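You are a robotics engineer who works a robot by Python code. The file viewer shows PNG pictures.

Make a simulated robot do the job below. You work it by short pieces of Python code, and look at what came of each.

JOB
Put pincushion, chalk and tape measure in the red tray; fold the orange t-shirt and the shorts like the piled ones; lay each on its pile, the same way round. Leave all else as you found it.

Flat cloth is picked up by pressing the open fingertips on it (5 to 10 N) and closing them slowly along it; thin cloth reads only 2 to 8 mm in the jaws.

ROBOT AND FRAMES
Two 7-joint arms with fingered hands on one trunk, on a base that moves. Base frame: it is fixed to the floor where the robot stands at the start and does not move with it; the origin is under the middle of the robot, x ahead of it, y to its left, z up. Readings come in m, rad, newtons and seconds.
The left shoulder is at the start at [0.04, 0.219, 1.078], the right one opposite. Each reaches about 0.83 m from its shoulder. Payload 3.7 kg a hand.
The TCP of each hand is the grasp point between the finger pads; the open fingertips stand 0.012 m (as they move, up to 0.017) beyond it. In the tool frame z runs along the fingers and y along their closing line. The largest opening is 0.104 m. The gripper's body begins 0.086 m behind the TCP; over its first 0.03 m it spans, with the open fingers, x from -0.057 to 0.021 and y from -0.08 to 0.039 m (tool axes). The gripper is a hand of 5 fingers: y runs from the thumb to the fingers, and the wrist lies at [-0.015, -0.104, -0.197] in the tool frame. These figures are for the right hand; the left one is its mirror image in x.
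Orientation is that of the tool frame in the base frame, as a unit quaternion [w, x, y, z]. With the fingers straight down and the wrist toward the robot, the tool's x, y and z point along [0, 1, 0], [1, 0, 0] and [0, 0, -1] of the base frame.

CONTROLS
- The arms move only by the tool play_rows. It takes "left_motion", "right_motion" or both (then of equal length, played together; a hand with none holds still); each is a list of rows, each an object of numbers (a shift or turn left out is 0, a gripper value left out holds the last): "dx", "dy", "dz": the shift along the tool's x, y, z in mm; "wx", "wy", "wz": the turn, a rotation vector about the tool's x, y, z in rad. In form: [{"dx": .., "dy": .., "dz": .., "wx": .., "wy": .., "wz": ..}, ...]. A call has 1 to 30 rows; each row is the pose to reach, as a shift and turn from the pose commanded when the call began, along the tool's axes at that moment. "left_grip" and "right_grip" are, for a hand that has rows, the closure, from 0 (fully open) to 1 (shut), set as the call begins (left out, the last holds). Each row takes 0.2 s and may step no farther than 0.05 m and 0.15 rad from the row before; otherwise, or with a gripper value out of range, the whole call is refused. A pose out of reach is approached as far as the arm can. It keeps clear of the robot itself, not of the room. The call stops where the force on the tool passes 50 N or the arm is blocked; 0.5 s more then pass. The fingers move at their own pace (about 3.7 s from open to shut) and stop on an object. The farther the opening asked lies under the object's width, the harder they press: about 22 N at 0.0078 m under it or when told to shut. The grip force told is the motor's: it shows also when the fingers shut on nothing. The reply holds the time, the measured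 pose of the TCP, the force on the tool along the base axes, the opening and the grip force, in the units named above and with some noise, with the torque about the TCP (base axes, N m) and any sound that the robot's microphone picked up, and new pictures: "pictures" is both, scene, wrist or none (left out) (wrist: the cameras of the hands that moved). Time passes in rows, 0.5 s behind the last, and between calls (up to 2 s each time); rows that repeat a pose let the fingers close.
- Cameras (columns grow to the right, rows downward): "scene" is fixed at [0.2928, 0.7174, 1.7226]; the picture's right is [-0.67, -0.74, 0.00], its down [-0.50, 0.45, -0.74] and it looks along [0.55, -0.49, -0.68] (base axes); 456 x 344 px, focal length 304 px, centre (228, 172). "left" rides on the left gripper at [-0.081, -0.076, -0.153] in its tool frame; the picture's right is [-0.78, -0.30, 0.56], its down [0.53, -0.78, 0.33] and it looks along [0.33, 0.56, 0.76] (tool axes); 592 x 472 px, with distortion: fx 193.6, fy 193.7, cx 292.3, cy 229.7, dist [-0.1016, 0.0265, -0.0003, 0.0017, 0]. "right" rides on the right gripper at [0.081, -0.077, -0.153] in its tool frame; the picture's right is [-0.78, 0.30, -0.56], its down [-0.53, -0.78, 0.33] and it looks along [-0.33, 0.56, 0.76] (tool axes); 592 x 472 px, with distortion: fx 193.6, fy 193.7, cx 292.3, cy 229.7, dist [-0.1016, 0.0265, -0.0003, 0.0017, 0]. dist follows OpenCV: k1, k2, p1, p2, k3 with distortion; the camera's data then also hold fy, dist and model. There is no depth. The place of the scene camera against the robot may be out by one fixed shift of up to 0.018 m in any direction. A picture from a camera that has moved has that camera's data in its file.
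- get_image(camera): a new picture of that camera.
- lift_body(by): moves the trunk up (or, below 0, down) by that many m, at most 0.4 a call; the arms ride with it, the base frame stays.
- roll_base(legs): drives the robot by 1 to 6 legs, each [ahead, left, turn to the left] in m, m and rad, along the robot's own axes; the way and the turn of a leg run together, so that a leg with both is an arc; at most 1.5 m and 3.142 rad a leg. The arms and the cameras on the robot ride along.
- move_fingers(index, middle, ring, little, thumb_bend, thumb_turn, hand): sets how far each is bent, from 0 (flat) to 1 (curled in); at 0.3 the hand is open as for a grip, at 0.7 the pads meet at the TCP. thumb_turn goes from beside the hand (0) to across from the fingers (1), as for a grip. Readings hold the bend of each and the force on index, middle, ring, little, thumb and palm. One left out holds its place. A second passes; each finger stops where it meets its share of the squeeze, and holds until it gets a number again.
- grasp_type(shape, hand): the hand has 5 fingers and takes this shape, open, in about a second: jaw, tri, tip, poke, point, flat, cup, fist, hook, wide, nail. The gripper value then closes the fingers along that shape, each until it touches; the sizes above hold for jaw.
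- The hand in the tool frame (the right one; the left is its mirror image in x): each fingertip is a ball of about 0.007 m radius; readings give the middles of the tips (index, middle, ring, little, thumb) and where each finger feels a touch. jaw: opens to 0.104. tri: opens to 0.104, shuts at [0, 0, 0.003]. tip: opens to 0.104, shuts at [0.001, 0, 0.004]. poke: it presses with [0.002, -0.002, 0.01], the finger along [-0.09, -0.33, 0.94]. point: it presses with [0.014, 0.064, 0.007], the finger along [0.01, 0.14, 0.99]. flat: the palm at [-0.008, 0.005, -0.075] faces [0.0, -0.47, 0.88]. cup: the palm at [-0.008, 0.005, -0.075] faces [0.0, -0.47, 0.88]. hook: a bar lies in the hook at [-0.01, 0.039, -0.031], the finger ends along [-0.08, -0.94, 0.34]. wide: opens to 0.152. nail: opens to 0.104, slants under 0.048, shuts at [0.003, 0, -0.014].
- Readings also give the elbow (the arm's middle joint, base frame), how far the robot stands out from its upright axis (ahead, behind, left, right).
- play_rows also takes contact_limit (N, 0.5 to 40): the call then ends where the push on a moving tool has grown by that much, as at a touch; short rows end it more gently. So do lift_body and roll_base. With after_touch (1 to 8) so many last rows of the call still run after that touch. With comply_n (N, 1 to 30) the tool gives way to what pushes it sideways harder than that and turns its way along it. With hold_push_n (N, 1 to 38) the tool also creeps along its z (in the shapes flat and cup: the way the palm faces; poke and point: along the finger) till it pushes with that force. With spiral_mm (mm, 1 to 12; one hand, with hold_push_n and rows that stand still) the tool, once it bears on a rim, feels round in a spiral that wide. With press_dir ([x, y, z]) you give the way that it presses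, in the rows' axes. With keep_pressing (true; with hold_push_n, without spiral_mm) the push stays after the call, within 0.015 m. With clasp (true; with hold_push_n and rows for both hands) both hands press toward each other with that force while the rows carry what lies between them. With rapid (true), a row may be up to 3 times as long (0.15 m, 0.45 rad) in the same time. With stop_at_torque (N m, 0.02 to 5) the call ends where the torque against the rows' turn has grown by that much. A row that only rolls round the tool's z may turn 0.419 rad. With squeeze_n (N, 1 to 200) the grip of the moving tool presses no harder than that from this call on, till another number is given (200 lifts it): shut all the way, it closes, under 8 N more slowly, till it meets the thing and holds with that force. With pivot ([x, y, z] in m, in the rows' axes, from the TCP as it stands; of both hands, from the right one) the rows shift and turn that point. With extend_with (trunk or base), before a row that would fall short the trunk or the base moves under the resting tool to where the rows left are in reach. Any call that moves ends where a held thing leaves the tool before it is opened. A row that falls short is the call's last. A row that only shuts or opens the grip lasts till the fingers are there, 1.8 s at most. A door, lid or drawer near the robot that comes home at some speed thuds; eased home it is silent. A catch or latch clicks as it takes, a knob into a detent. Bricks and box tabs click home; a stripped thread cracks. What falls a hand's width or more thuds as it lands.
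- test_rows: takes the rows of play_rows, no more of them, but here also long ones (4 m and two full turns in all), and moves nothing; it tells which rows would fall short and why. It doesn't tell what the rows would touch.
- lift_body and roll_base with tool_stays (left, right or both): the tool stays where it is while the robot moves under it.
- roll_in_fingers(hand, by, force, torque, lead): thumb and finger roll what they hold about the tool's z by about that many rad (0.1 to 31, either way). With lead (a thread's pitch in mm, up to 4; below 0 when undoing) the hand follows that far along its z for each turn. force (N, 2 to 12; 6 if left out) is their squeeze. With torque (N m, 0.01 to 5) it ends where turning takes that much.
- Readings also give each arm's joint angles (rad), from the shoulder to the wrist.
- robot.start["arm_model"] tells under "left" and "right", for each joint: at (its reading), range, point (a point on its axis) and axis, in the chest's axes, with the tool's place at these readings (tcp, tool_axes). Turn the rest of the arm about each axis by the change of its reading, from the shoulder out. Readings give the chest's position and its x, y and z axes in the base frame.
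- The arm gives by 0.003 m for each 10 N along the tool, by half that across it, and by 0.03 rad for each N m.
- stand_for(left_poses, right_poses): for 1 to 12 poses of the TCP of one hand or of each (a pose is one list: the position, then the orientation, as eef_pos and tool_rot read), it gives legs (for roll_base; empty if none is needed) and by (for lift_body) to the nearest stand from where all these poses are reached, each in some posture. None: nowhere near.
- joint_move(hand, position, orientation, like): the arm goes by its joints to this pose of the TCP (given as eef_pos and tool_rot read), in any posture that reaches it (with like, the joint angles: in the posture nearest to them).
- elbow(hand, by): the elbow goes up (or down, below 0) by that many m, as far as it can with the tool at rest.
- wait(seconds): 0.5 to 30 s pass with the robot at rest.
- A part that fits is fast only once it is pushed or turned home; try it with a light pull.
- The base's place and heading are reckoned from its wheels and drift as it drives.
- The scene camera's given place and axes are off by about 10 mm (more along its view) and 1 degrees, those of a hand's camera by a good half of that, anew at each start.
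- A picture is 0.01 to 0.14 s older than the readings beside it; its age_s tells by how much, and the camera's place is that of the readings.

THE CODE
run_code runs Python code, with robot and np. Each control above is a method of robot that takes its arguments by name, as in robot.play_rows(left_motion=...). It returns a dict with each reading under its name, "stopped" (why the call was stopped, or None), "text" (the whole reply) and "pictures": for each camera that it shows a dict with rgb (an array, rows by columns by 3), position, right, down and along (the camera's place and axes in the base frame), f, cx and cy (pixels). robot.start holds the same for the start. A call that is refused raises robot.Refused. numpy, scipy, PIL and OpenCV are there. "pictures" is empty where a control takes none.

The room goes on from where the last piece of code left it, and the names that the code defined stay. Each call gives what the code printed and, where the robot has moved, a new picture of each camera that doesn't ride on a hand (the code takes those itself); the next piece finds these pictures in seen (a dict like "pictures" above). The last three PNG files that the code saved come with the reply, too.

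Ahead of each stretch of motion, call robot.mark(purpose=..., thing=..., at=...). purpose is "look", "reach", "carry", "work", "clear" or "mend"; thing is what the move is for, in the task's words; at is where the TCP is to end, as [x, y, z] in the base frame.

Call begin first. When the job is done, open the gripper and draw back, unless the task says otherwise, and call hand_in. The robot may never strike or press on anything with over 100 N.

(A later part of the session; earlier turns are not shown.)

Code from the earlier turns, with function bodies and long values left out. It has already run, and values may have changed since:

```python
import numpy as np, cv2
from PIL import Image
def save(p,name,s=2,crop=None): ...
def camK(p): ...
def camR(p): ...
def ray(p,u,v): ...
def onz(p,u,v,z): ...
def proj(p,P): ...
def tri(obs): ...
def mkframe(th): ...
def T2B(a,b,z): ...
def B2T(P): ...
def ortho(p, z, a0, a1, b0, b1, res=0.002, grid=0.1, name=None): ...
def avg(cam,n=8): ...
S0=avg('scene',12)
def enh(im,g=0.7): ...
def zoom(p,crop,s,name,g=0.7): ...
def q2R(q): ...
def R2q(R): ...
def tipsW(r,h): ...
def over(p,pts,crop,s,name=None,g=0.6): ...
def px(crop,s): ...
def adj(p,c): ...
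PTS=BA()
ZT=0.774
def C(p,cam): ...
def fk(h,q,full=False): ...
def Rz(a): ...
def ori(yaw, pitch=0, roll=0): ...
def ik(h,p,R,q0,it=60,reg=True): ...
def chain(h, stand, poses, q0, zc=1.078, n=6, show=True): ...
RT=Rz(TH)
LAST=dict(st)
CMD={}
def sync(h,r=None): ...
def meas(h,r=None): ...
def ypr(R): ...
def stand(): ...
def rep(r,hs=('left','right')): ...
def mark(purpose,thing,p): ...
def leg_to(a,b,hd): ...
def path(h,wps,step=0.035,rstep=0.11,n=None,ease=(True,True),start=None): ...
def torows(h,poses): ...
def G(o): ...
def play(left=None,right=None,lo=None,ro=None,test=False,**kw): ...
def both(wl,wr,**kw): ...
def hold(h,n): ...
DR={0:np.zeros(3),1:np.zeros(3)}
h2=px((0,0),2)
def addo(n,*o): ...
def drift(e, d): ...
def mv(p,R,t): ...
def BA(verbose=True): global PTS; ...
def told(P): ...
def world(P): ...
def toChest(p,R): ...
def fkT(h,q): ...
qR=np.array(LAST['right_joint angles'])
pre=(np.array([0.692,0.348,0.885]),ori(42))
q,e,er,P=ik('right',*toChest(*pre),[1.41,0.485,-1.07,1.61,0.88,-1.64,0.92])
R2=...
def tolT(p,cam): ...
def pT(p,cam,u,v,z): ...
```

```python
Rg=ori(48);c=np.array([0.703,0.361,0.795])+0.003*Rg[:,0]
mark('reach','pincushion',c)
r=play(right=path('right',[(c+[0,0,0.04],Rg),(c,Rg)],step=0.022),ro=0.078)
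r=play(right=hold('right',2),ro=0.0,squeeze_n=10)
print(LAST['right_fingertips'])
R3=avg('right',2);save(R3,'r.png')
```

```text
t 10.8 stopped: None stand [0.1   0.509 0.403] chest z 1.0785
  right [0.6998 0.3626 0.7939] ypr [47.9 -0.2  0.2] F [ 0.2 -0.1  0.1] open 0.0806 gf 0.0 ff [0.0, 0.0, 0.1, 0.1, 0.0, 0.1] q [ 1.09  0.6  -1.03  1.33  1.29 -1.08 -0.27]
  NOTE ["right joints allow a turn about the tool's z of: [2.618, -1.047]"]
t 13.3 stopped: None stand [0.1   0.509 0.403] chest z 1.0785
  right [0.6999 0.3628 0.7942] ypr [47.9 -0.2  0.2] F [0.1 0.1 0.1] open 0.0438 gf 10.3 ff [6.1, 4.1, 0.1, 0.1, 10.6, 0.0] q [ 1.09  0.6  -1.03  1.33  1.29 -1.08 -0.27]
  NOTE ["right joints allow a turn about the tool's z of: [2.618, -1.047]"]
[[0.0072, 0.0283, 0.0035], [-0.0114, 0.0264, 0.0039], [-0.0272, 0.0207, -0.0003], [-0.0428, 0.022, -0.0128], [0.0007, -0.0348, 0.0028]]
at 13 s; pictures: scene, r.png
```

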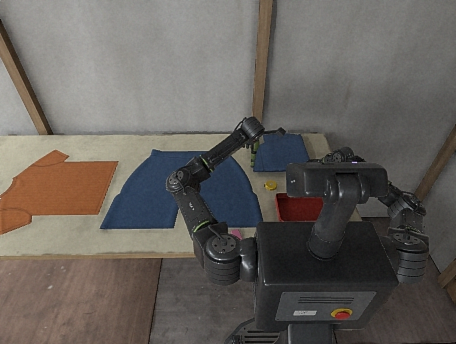

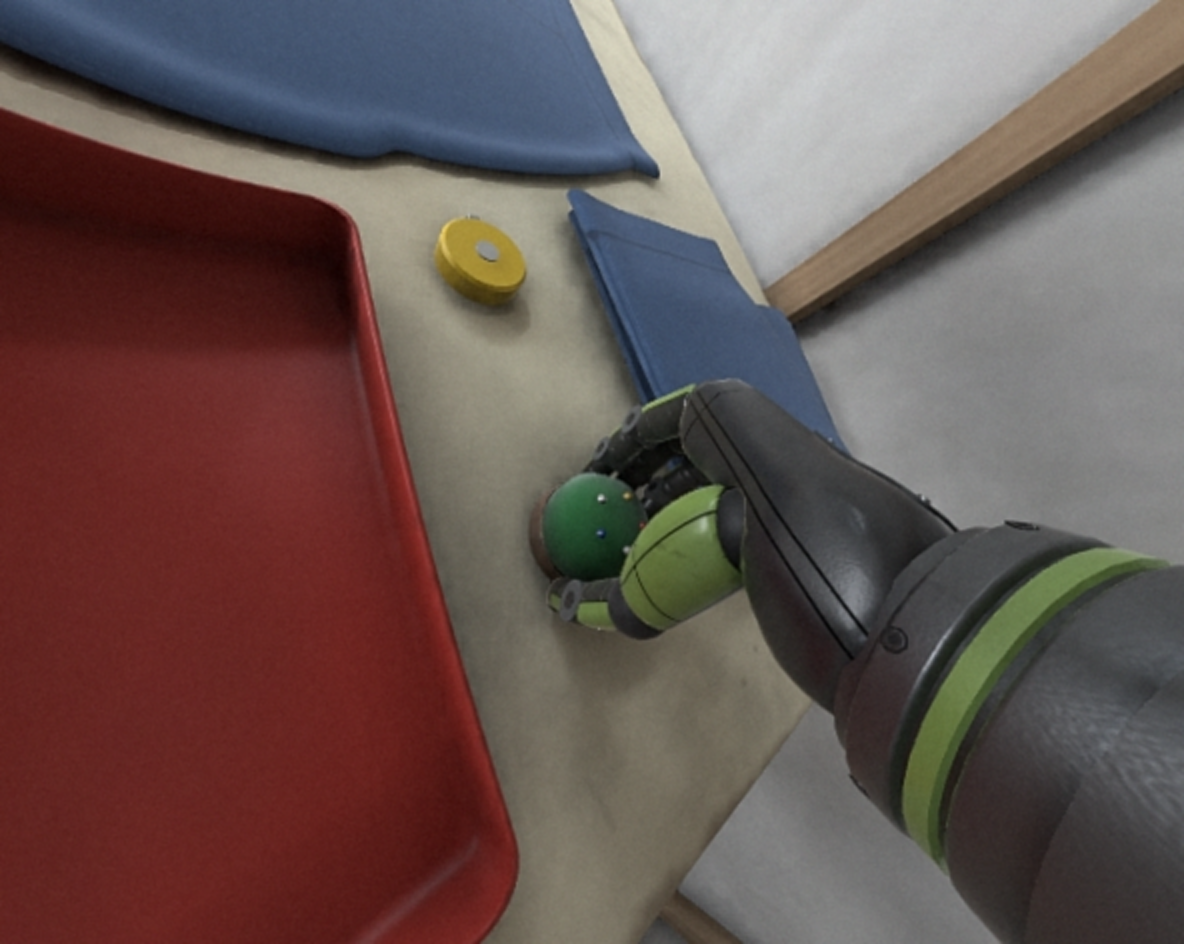

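```python
d=np.array([0.545,0.325,0.798])
mark('carry','pincushion',d)
r=play(right=path('right',[(c+[-0.01,0,0.05],Rg),((0.62,0.343,0.868),ori(52)),(d+[0.008,0,0.05],ori(55)),(d+[0,0,0.008],ori(55))],step=0.03))
r=play(right=path('right',[(d-[0,0,0.006],None)],n=4,ease=(False,False)),contact_limit=2.5)
R3=avg('right',2);save(R3,'r.png')
```

```text
t 15.9 stopped: None stand [0.1   0.509 0.403] chest z 1.0785
  right [0.544  0.3252 0.8054] ypr [54.8  0.1  0.2] F [-0.2 -0.1  0.2] open 0.0436 gf 9.8 ff [6.1, 4.0, 0.0, 0.0, 10.4, 0.0] q [ 0.86  1.03 -0.95  2.    1.33 -1.06 -0.13]
  NOTE ["right joints allow a turn about the tool's z of: [2.618, -3.142]"]
t 17.3 stopped: stopped in row 4 (right hand): the force on the tool changed by as much as was asked; the commanded pose now lies on the row's line, as far along as the tool got stand [0.1   0.509 0.403] chest z 1.0785
  right [0.5446 0.3251 0.7983] ypr [54.8  0.1  0.2] F [ 0.1 -0.1  0.6] open 0.0432 gf 10.4 ff [6.9, 5.0, 0.0, 0.1, 11.2, 0.0] q [ 0.85  1.02 -0.95  1.99  1.32 -1.04 -0.14]
  NOTE ["right joints allow a turn about the tool's z of: [2.618, -3.142]", "stopped in row 4 (right hand): the force on the tool changed by as much as was asked; the commanded pose now lies on the row's line, as far along as the tool got"]
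  resync right off 0.0063 0.005
at 17 s; pictures: scene, r.png
```

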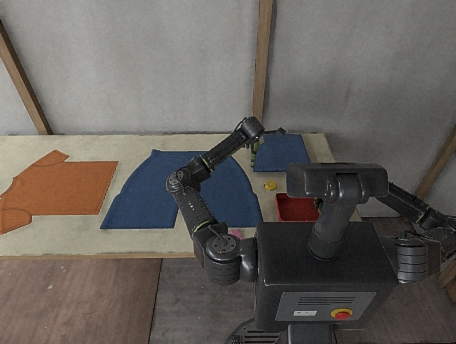

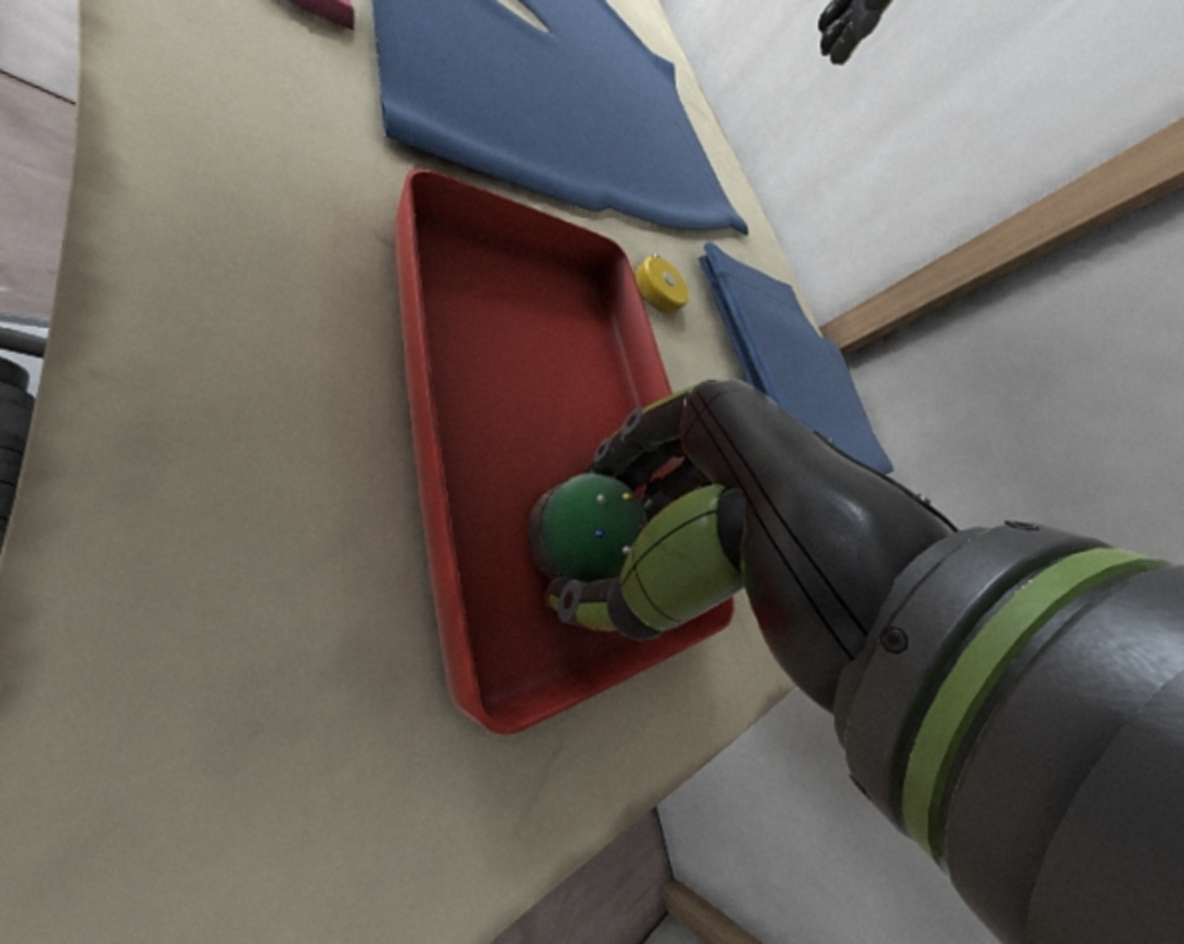

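```python
p0=CMD['right'][0];w=np.array([0.64,0.385,0.885])
mark('clear','pincushion',w)
r=play(right=hold('right',1),ro=0.072)
r=play(right=path('right',[(p0+[0.003,0.002,0.055],None),(w,ori(58))]))
R4=avg('right',4);save(R4,'r.png')
ch=told([0.423,0.684,0.79]);print(ch)
mark('reach','chalk',ch)
r=play(left=path('left',[(ch+[0.03,0,0.10],ori(-62)),(ch+[0,0,0.065],ori(-75))]),lo=0.06)
L4=avg('left',6);save(L4,'l.png')
a=ortho(C(L4,'left'),ZT+0.014,0.35,0.5,0.62,0.77,res=0.00025,grid=0.025);b=ortho(mv(C(S0,'scene'),*[f for f in (drift(1,DR[1])[0].T,-drift(1,DR[1])[0].T@drift(1,DR[1])[1])]),ZT+0.014,0.35,0.5,0.62,0.77,res=0.00025,grid=0.025)
Image.fromarray(np.hstack([a,b])).save('s.png')
```

```text
t 18.6 stopped: None stand [0.1   0.509 0.403] chest z 1.0785
  right [0.5446 0.3251 0.7983] ypr [54.8  0.1  0.2] F [ 0.1 -0.1  0.4] open 0.0728 gf 0.0 ff [0.0, 0.0, 0.1, 0.1, 0.0, 0.0] q [ 0.85  1.02 -0.95  1.99  1.32 -1.04 -0.14]
  NOTE ["right joints allow a turn about the tool's z of: [2.618, -3.142]"]
t 20.4 stopped: None stand [0.1   0.509 0.403] chest z 1.0785
  right [0.6399 0.3861 0.8846] ypr [58.  -0.2  0. ] F [ 0.2 -0.2  0.4] open 0.0728 gf 0.1 ff [0.0, 0.0, 0.0, 0.0, 0.1, 0.0] q [ 1.17  0.66 -0.95  1.6   1.38 -1.3  -0.22]
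  NOTE ["right joints allow a turn about the tool's z of: [3.491, -1.571]"]
[0.42420402 0.68850993 0.79      ]
t 23.6 stopped: None stand [0.1   0.509 0.403] chest z 1.0784
  left [0.4237 0.6894 0.8544] ypr [-75.  -0.   0.] F [ 0.1 -0.   0.1] open 0.0588 gf 0.1 ff [0.1, 0.0, 0.1, 0.0, 0.0, 0.1] q [ 0.85  1.25 -0.88  2.33  1.64 -1.1  -0.36]
  NOTE ["left joints allow a turn about the tool's z of: [3.316, -0.349]"]
at 24 s; pictures: scene, r.png, l.png, s.png
```

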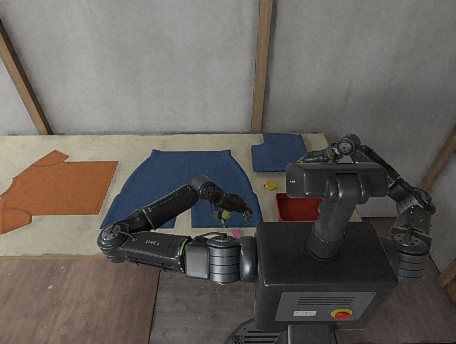

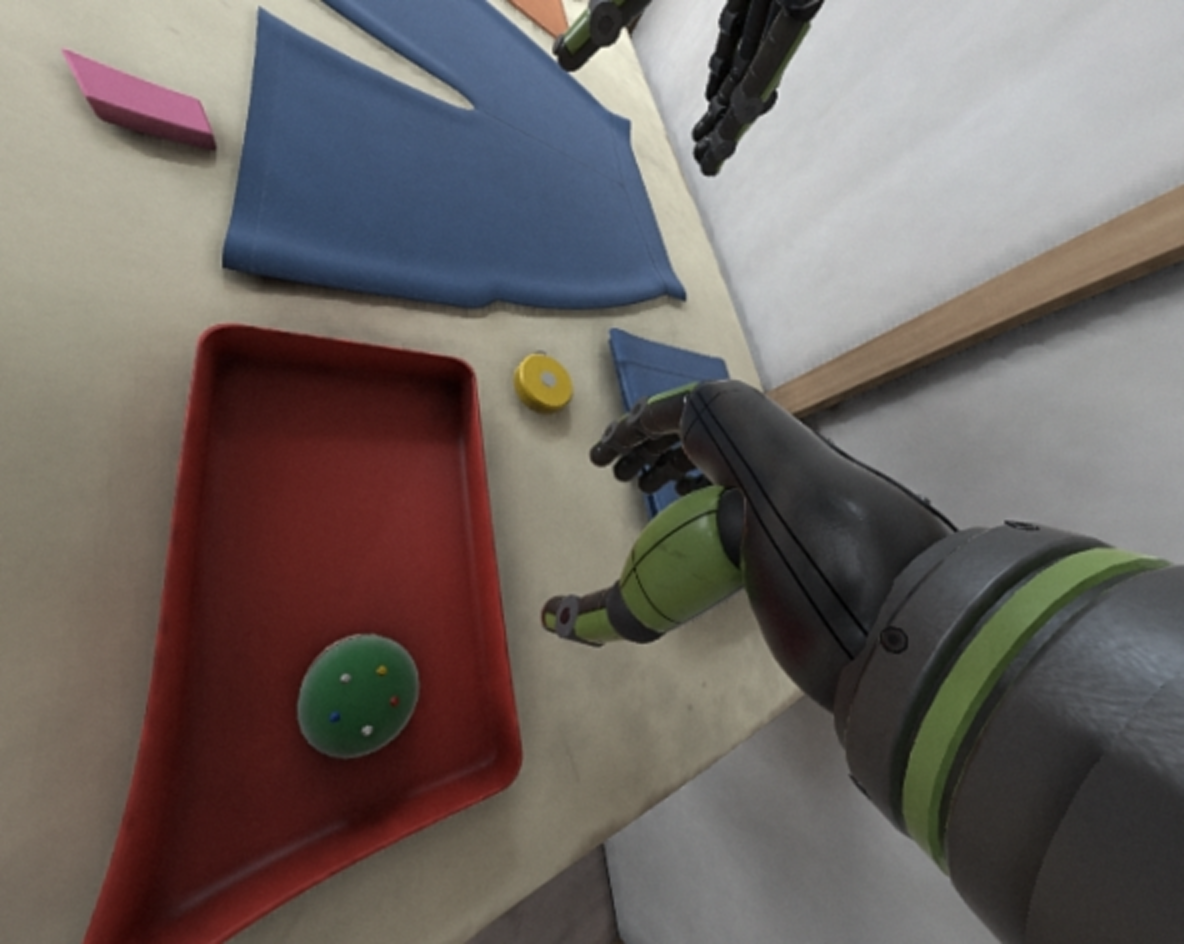

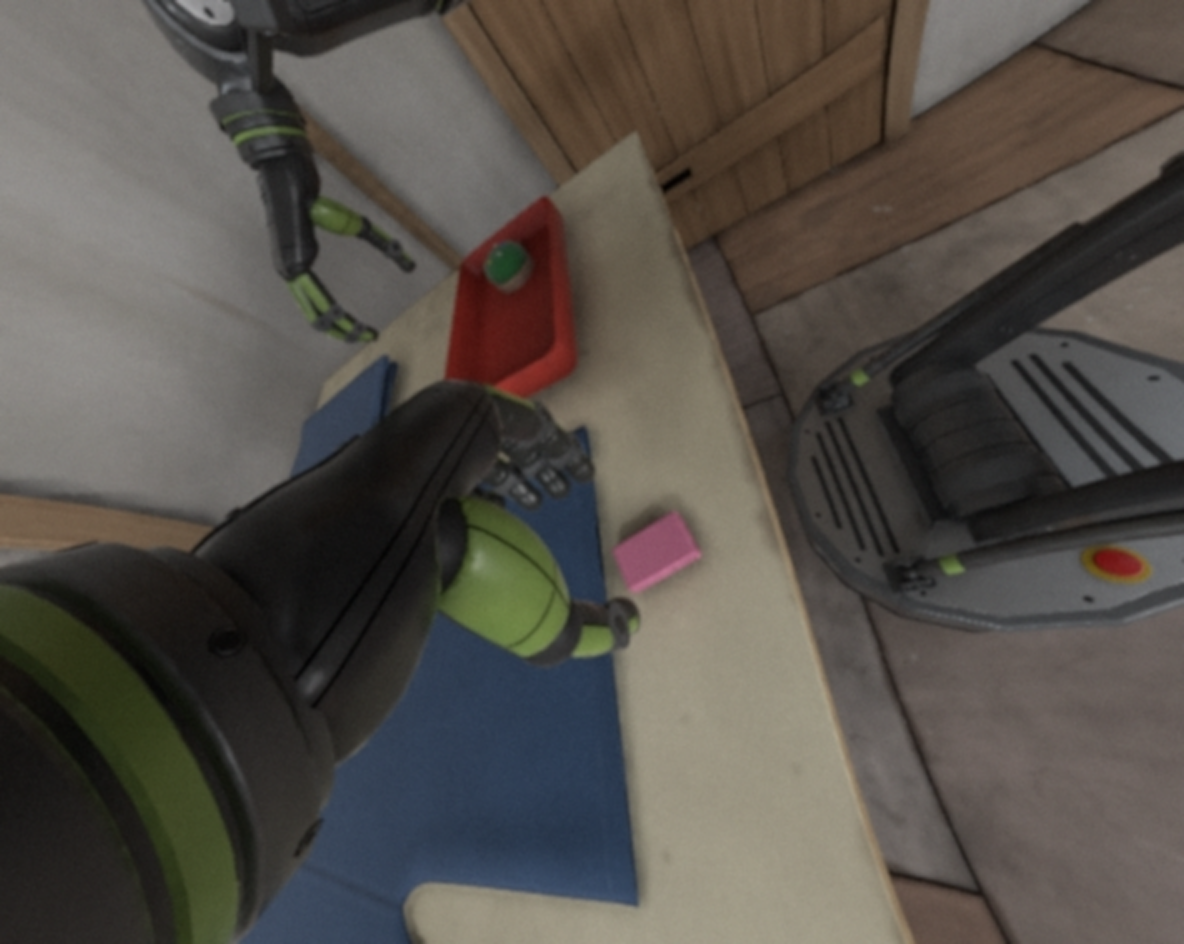

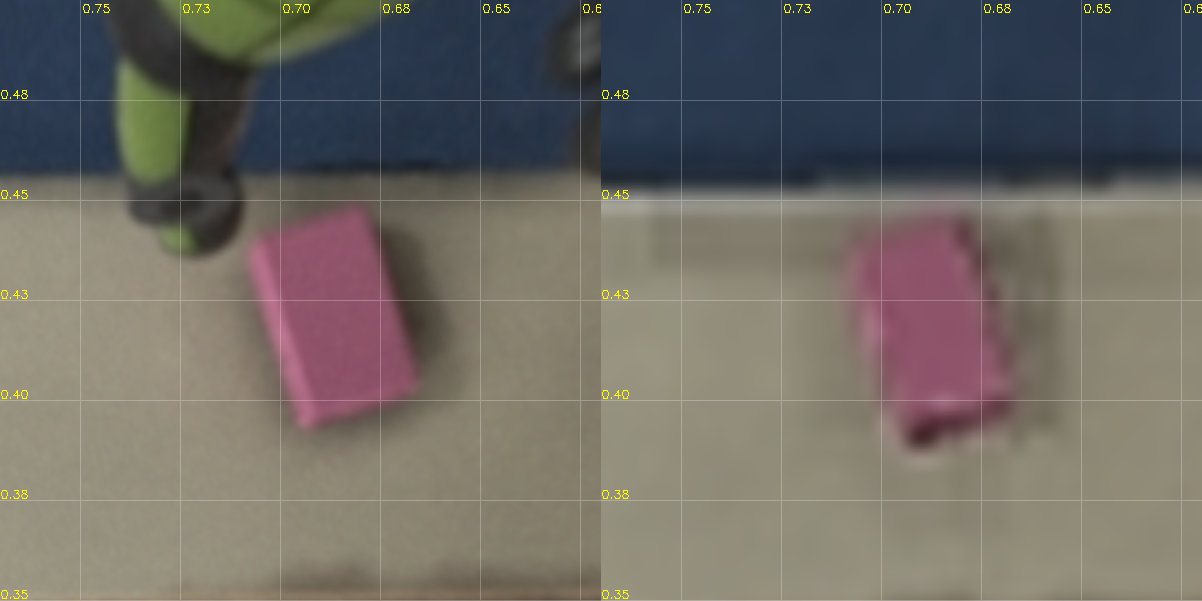

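```python
print(LAST['left_fingertips'])
Rg=ori(-73);c=np.array([0.421,0.6855,0.786])-0.006*Rg[:,0]
mark('reach','chalk',c)
r=play(left=path('left',[(c+[0,0,0.035],Rg),(c+[0,0,0.008],Rg)],step=0.022),lo=0.05)
rows=path('left',[(c-[0,0,0.008],None)],n=6,ease=(False,False));rows.append((rows[-1][0]+[0,0,0.0025],rows[-1][1]))
r=play(left=rows,contact_limit=2.5,after_touch=1)
print(LAST['left_fingertips'])
r=play(left=hold('left',2),lo=0.0,squeeze_n=9)
print(LAST['left_fingertips'])
L5=avg('left',2);save(L5,'l.png')
```

```text
[[-0.0063, 0.0367, 0.004], [0.0112, 0.0369, 0.0034], [0.0275, 0.0382, -0.0002], [0.0421, 0.0398, -0.0118], [0.0001, -0.037, 0.0026]]
t 25.1 stopped: None stand [0.1   0.509 0.403] chest z 1.0784
  left [0.415  0.6843 0.7934] ypr [-73.2   0.1   0. ] F [ 0.1 -0.   0. ] open 0.0496 gf 0.2 ff [0.0, 0.0, 0.0, 0.0, 0.0, 0.0] q [ 0.7   1.25 -0.96  2.33  1.44 -0.95 -0.35]
  NOTE ["left joints allow a turn about the tool's z of: [3.491, -0.524]"]
t 26.6 stopped: None stand [0.1   0.509 0.403] chest z 1.0784
  left [0.4151 0.6847 0.7934] ypr [-73.2  -0.    0.1] F [ 0.1  0.1 -0.1] open 0.0498 gf 0.1 ff [0.0, 0.0, 0.0, 0.0, 0.1, 0.0] q [ 0.7   1.25 -0.96  2.33  1.44 -0.95 -0.35]
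  NOTE ["left joints allow a turn about the tool's z of: [3.491, -0.524]", 'a touch in row 3; it went on from row 7']
  resync left off 0.0129 0.004
[[-0.0069, 0.0328, 0.0046], [0.0113, 0.0317, 0.0041], [0.0269, 0.0328, 0.0001], [0.0417, 0.0348, -0.0117], [-0.0001, -0.0329, 0.0031]]
t 28.4 stopped: None stand [0.1   0.509 0.403] chest z 1.0784
  left [0.4151 0.6846 0.7935] ypr [-73.2   0.1   0.1] F [ 0.1 -0.   0.2] open 0.025 gf 8.5 ff [4.7, 2.2, 1.5, 0.0, 8.4, 0.1] q [ 0.7   1.25 -0.96  2.33  1.44 -0.95 -0.35]
  NOTE ["left joints allow a turn about the tool's z of: [3.491, -0.524]"]
[[-0.0063, 0.0187, 0.0042], [0.0109, 0.02, 0.0041], [0.0284, 0.0169, -0.0003], [0.0428, 0.0161, -0.0129], [-0.0015, -0.0215, 0.0027]]
at 28 s; pictures: scene, l.png
```

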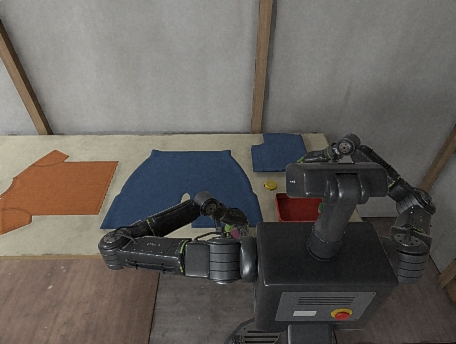

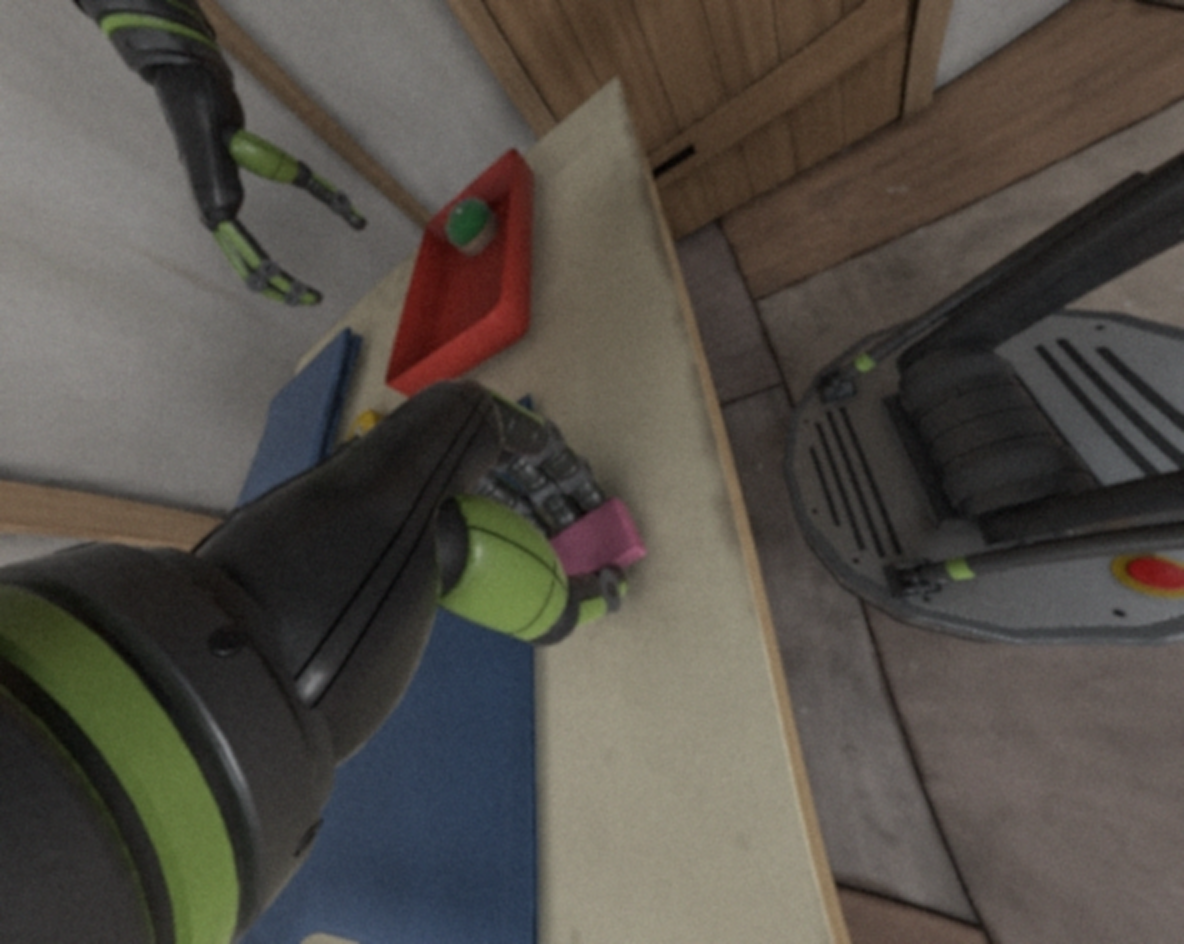

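```python
c=CMD['left'][0].copy();d=np.array([0.53,0.462,0.7975])
mark('carry','chalk',d)
r=play(left=path('left',[(c+[0,-0.004,0.045],Rg),((0.475,0.575,0.868),ori(-63)),(d+[-0.003,0.008,0.052],ori(-55)),(d+[0,0,0.008],ori(-55))],step=0.032))
r=play(left=path('left',[(d-[0,0,0.008],None)],n=5,ease=(False,False)),contact_limit=2.5)
L5=avg('left',2);save(L5,'l.png')
```

```text
t 31.6 stopped: None stand [0.1   0.509 0.403] chest z 1.0784
  left [0.5303 0.4612 0.8057] ypr [-55.2   0.   -0.2] F [ 0.2  0.1 -0.3] open 0.0242 gf 8.3 ff [4.7, 2.7, 1.2, 0.0, 8.0, 0.0] q [ 1.01  0.37 -1.17  1.89  0.88 -1.27  0.38]
  NOTE ["left joints allow a turn about the tool's z of: [2.094, -2.618]"]
t 32.9 stopped: stopped in row 4 (left hand): the force on the tool changed by as much as was asked; the commanded pose now lies on the row's line, as far along as the tool got stand [0.1   0.509 0.403] chest z 1.0784
  left [0.5307 0.4608 0.8004] ypr [-55.2   0.   -0.2] F [0.5 0.2 0.9] open 0.0244 gf 8.8 ff [4.7, 2.8, 2.3, 0.0, 7.8, 0.1] q [ 1.    0.37 -1.18  1.89  0.87 -1.26  0.37]
  NOTE ["left joints allow a turn about the tool's z of: [1.92, -1.222]", "stopped in row 4 (left hand): the force on the tool changed by as much as was asked; the commanded pose now lies on the row's line, as far along as the tool got"]
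  resync left off 0.0110 0.006
at 33 s; pictures: scene, l.png
```

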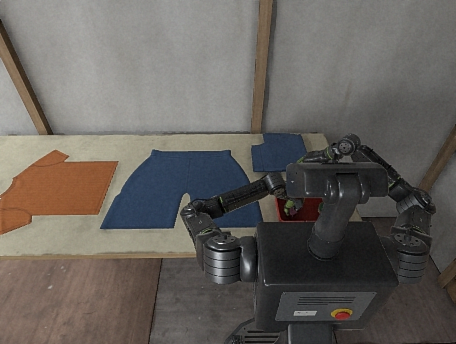

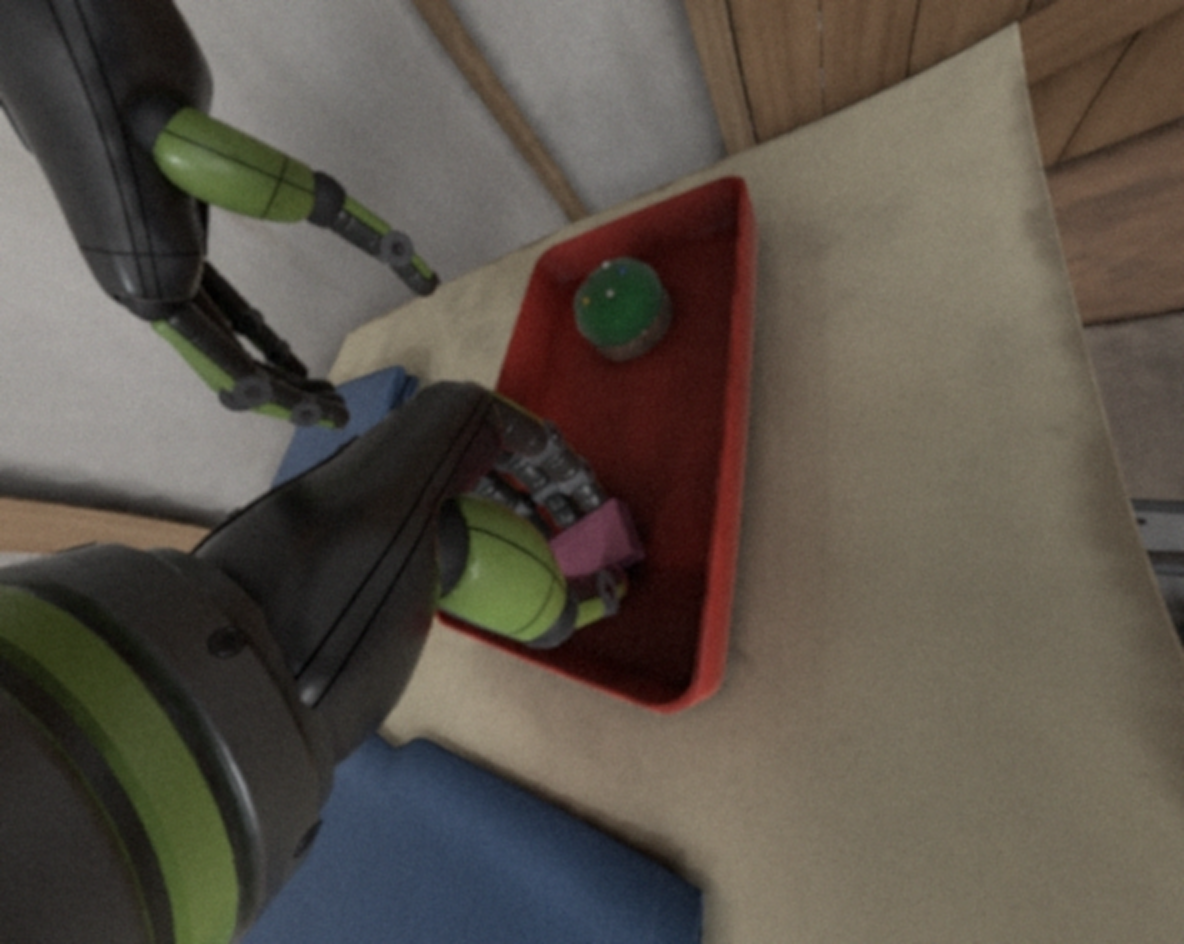

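```python
p0=CMD['left'][0];w=np.array([0.52,0.80,0.97])
mark('clear','chalk',w)
r=play(left=hold('left',1),lo=0.045)
r=play(left=path('left',[(p0+[0,0.006,0.055],None),((0.525,0.6,0.92),ori(-35)),(w,ori(-5))],step=0.04))
Rg=ori(55);c=np.array([0.690,0.5275,0.789])+0.003*Rg[:,0]
mark('reach','tape measure',c)
r=play(right=path('right',[(c+[-0.005,-0.015,0.06],Rg),(c+[0,0,0.012],Rg)],step=0.03),ro=0.074)
rows=path('right',[(c-[0,0,0.006],None)],n=6,ease=(False,False));rows.append((rows[-1][0]+[0,0,0.0025],rows[-1][1]))
r=play(right=rows,contact_limit=2.5,after_touch=1)
R5=avg('right',4);save(R5,'r.png');L5=avg('left',4);save(L5,'l.png')
```

```text
t 34.8 stopped: None stand [0.1   0.509 0.403] chest z 1.0784
  left [0.5302 0.4613 0.7992] ypr [-54.8   0.   -0.2] F [ 0.1  0.1 -0.1] open 0.0446 gf 0.1 ff [0.0, 0.0, 0.0, 0.0, 0.1, 0.0] q [ 1.    0.37 -1.18  1.89  0.86 -1.26  0.38]
  NOTE ["left joints allow a turn about the tool's z of: [2.094, -1.222]"]
t 38.4 stopped: None stand [0.1   0.509 0.403] chest z 1.0782
  left [0.5168 0.8002 0.9695] ypr [-4.6  0.2 -0.1] F [0.  0.1 0. ] open 0.0448 gf 0.1 ff [0.1, 0.1, 0.1, 0.0, 0.1, 0.0] q [ 1.06  1.26 -0.63  2.24  1.25 -1.56  0.76]
  NOTE ["left joints allow a turn about the tool's z of: [3.665, -2.443]"]
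t 41.2 stopped: None stand [0.1   0.509 0.403] chest z 1.0782
  right [0.6873 0.5297 0.8   ] ypr [55.1 -0.2 -0.1] F [0.3 0.1 0.2] open 0.0742 gf 0.1 ff [0.1, 0.0, 0.1, 0.0, 0.0, 0.0] q [ 1.14  0.24 -1.09  1.22  1.12 -1.11 -0.14]
  NOTE ["right joints allow a turn about the tool's z of: [2.094, -0.873]"]
t 43.2 stopped: None stand [0.1   0.509 0.403] chest z 1.0782
  right [0.6871 0.5295 0.7936] ypr [55.2 -0.1 -0.2] F [ 0.2  0.3 -0.2] open 0.0746 gf 0.2 ff [0.0, 0.0, 0.0, 0.2, 0.0, 0.0] q [ 1.13  0.24 -1.09  1.21  1.12 -1.1  -0.15]
  NOTE ["right joints allow a turn about the tool's z of: [2.094, -0.873]", 'a touch in row 5; it went on from row 7']
  resync right off 0.0081 0.006
at 43 s; pictures: scene, r.png, l.png
```

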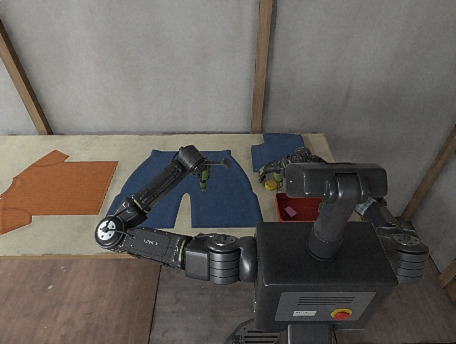

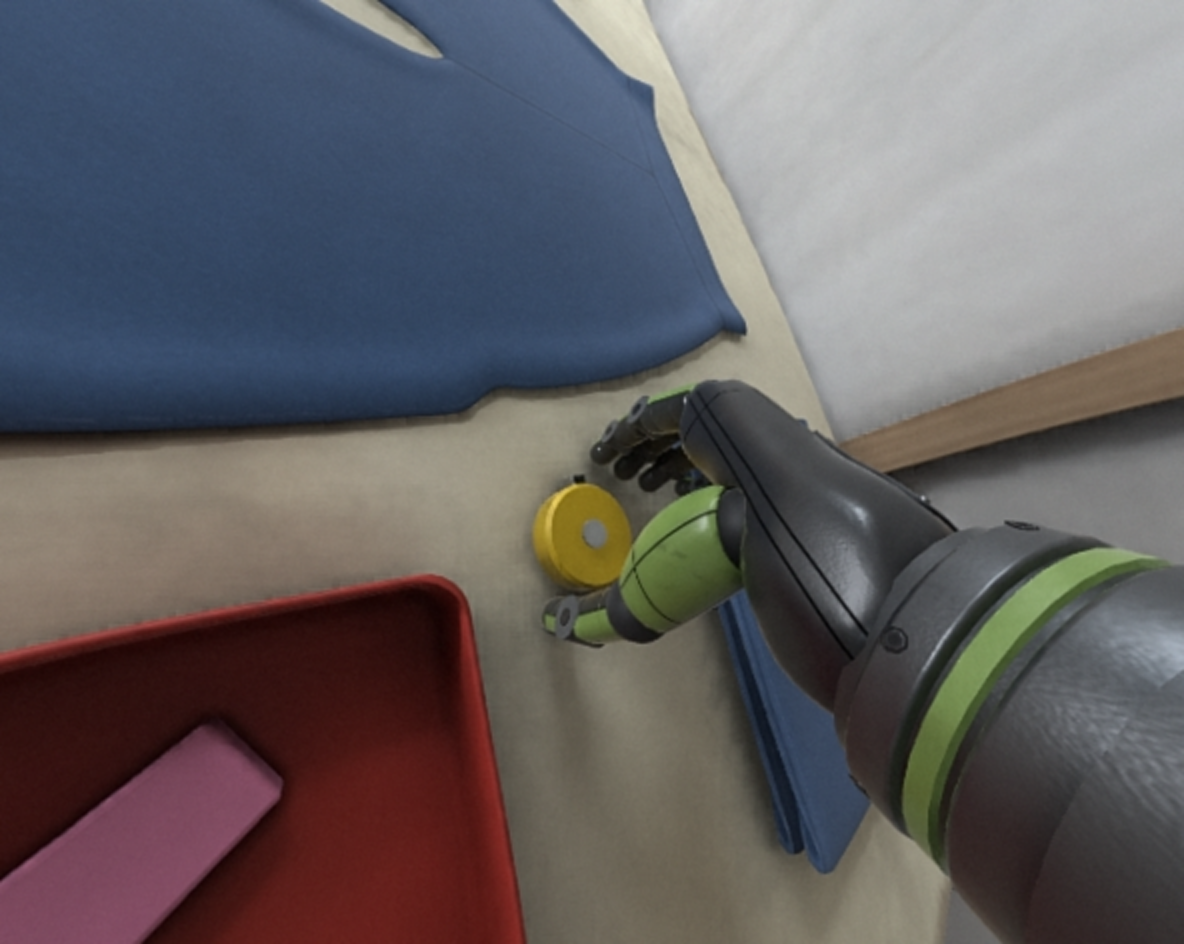

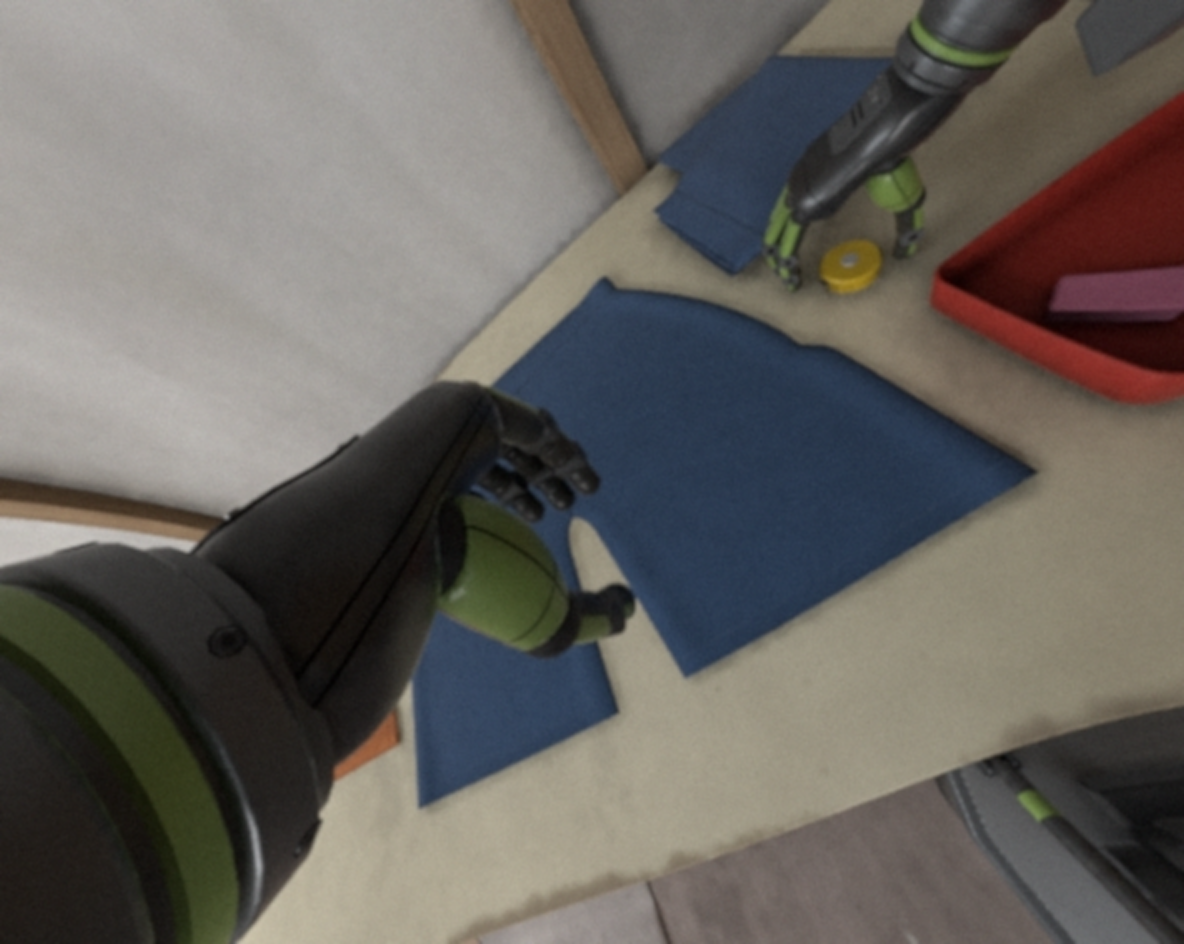

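```python
zoom(R5,(330,280,470,450),6,'s.png')
r=play(right=hold('right',2),ro=0.0,squeeze_n=10)
assert 0.035<LAST['right_opening']<0.056
c=CMD['right'][0].copy();d=np.array([0.529,0.393,0.799])
mark('carry','tape measure',d)
r=play(right=path('right',[(c+[-0.004,-0.004,0.045],Rg),((0.61,0.46,0.868),Rg),(d+[0.006,0.005,0.052],Rg),(d+[0,0,0.008],Rg)],step=0.032))
r=play(right=path('right',[(d-[0,0,0.008],None)],n=5,ease=(False,False)),contact_limit=2.5)
R6=avg('right',2);save(R6,'r.png')
```

```text
t 45.2 stopped: None stand [0.1   0.509 0.403] chest z 1.0782
  right [0.6873 0.5295 0.7938] ypr [55.1 -0.1 -0.2] F [0.3 0.3 0.3] open 0.0436 gf 9.8 ff [5.0, 4.0, 0.0, 0.0, 9.4, 0.0] q [ 1.13  0.24 -1.09  1.21  1.12 -1.1  -0.15]
  NOTE ["right joints allow a turn about the tool's z of: [2.094, -0.873]"]
t 47.9 stopped: None stand [0.1   0.509 0.403] chest z 1.0779
  right [0.5276 0.3939 0.8072] ypr [54.7  0.1  0.1] F [ 0.1 -0.2  0. ] open 0.0432 gf 10.2 ff [4.9, 5.0, 0.0, 0.1, 9.6, 0.0] q [ 0.87  0.86 -0.97  2.08  1.14 -1.15  0.1 ]
  NOTE ["right joints allow a turn about the tool's z of: [2.443, -3.316]"]
t 49.5 stopped: stopped in row 5 (right hand): the force on the tool changed by as much as was asked; the commanded pose now lies on the row's line, as far along as the tool got stand [0.1   0.509 0.403] chest z 1.0779
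  right [0.528  0.3941 0.7978] ypr [54.6  0.1  0.1] F [ 0.3 -0.   0.4] open 0.0434 gf 10.0 ff [5.0, 5.1, 0.0, 0.1, 9.9, 0.0] q [ 0.85  0.86 -0.98  2.07  1.12 -1.14  0.09]
  NOTE ["right joints allow a turn about the tool's z of: [2.443, -3.316]", "stopped in row 5 (right hand): the force on the tool changed by as much as was asked; the commanded pose now lies on the row's line, as far along as the tool got"]
  resync right off 0.0070 0.007
at 49 s; pictures: scene, s.png, r.png
```

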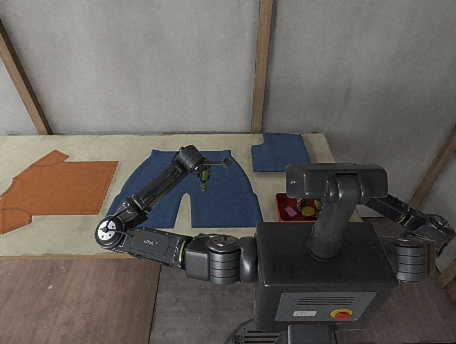

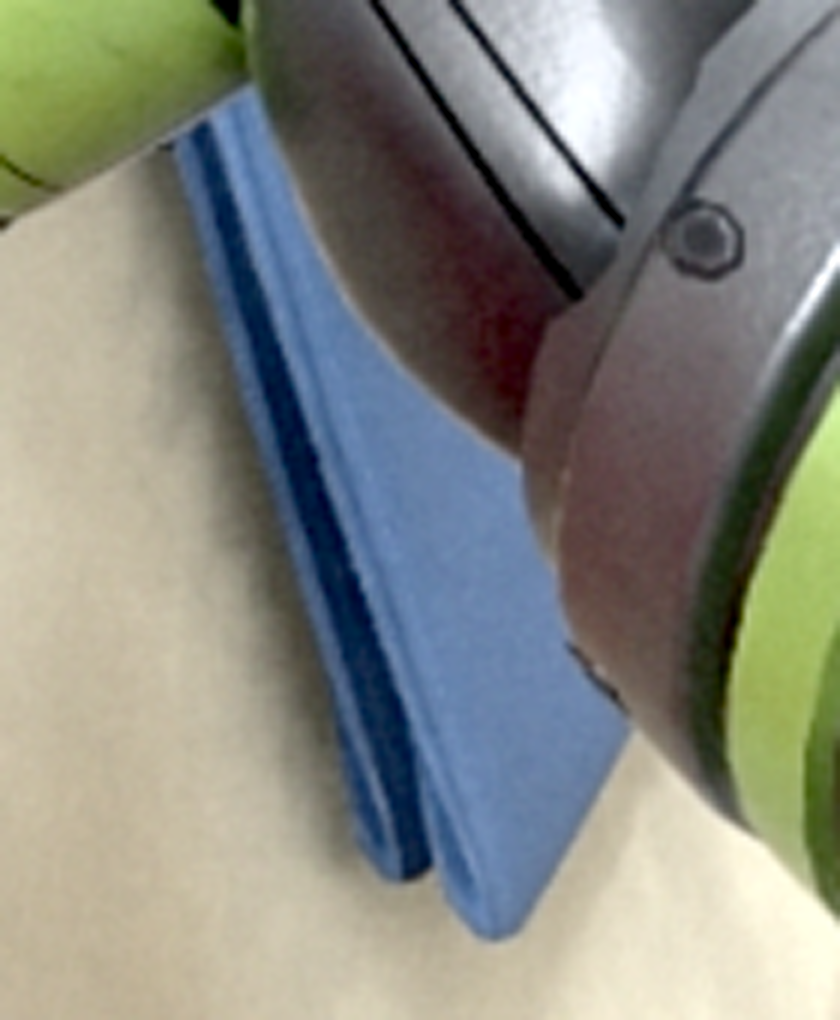

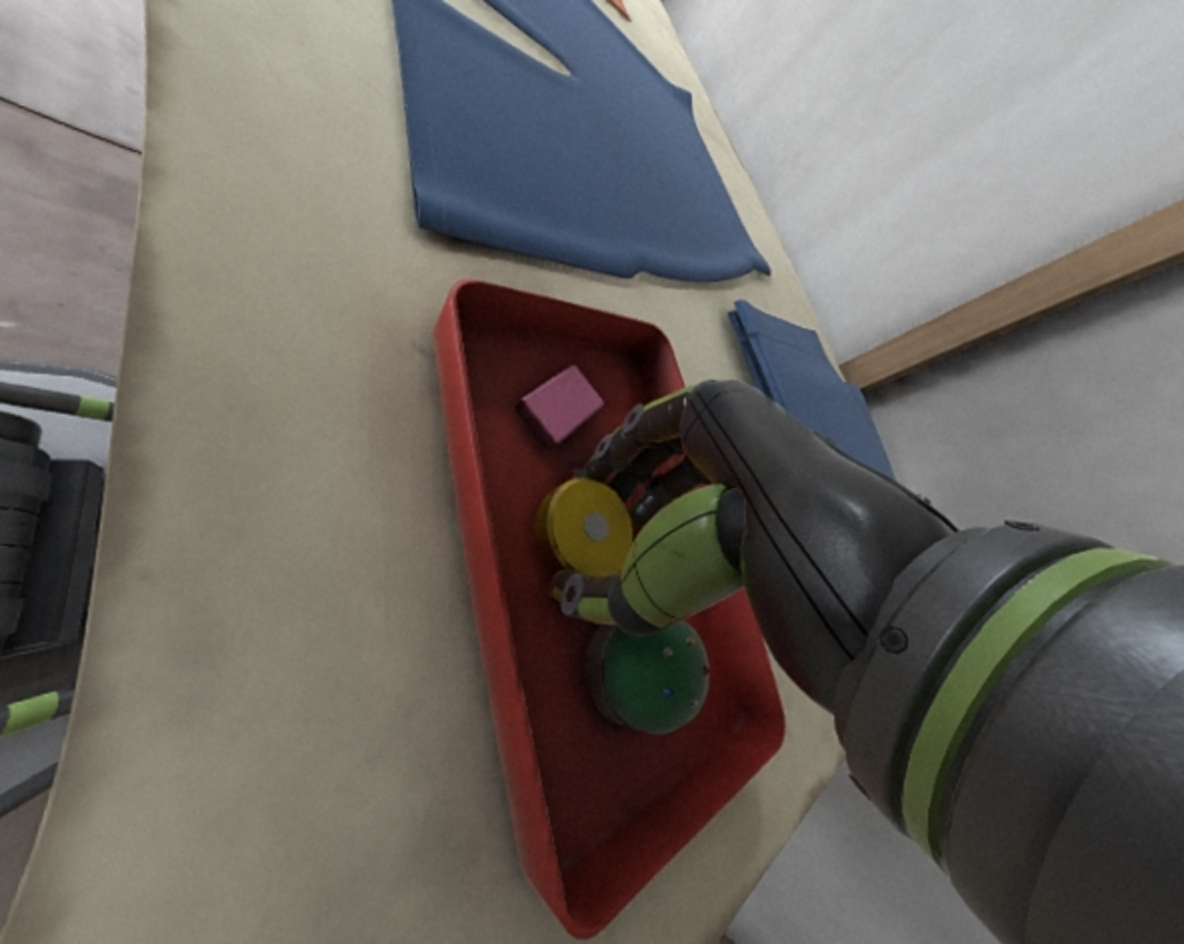

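```python
p0=CMD['right'][0];w=np.array([0.52,0.40,1.03])
mark('clear','tape measure',w)
r=play(right=hold('right',1),ro=0.064)
r=play(right=path('right',[(p0+[0,0,0.06],None),(w,ori(70,22))],step=0.04))
R7=avg('right',8);save(R7,'r.png');zoom(R7,(0,0,360,160),4,'l.png',0.9)
```

```text
t 50.6 stopped: None stand [0.1   0.509 0.403] chest z 1.0779
  right [0.528  0.3943 0.7977] ypr [54.6  0.1  0.1] F [0.2 0.1 0.2] open 0.0656 gf 0.1 ff [0.0, 0.0, 0.1, 0.0, 0.1, 0.0] q [ 0.85  0.86 -0.98  2.07  1.12 -1.14  0.09]
  NOTE ["right joints allow a turn about the tool's z of: [2.443, -3.316]"]
t 53.4 stopped: None stand [0.1   0.509 0.403] chest z 1.0779
  right [0.5203 0.4001 1.0296] ypr [70.1 21.7 -0. ] F [0.1 0.1 0.4] open 0.066 gf 0.1 ff [0.1, 0.0, 0.0, 0.0, 0.0, 0.0] q [ 1.08  0.89 -0.58  2.05  1.75 -1.22 -0.18]
  NOTE ["right joints allow a turn about the tool's z of: [3.665, -2.967]"]
at 53 s; pictures: scene, r.png, l.png
```

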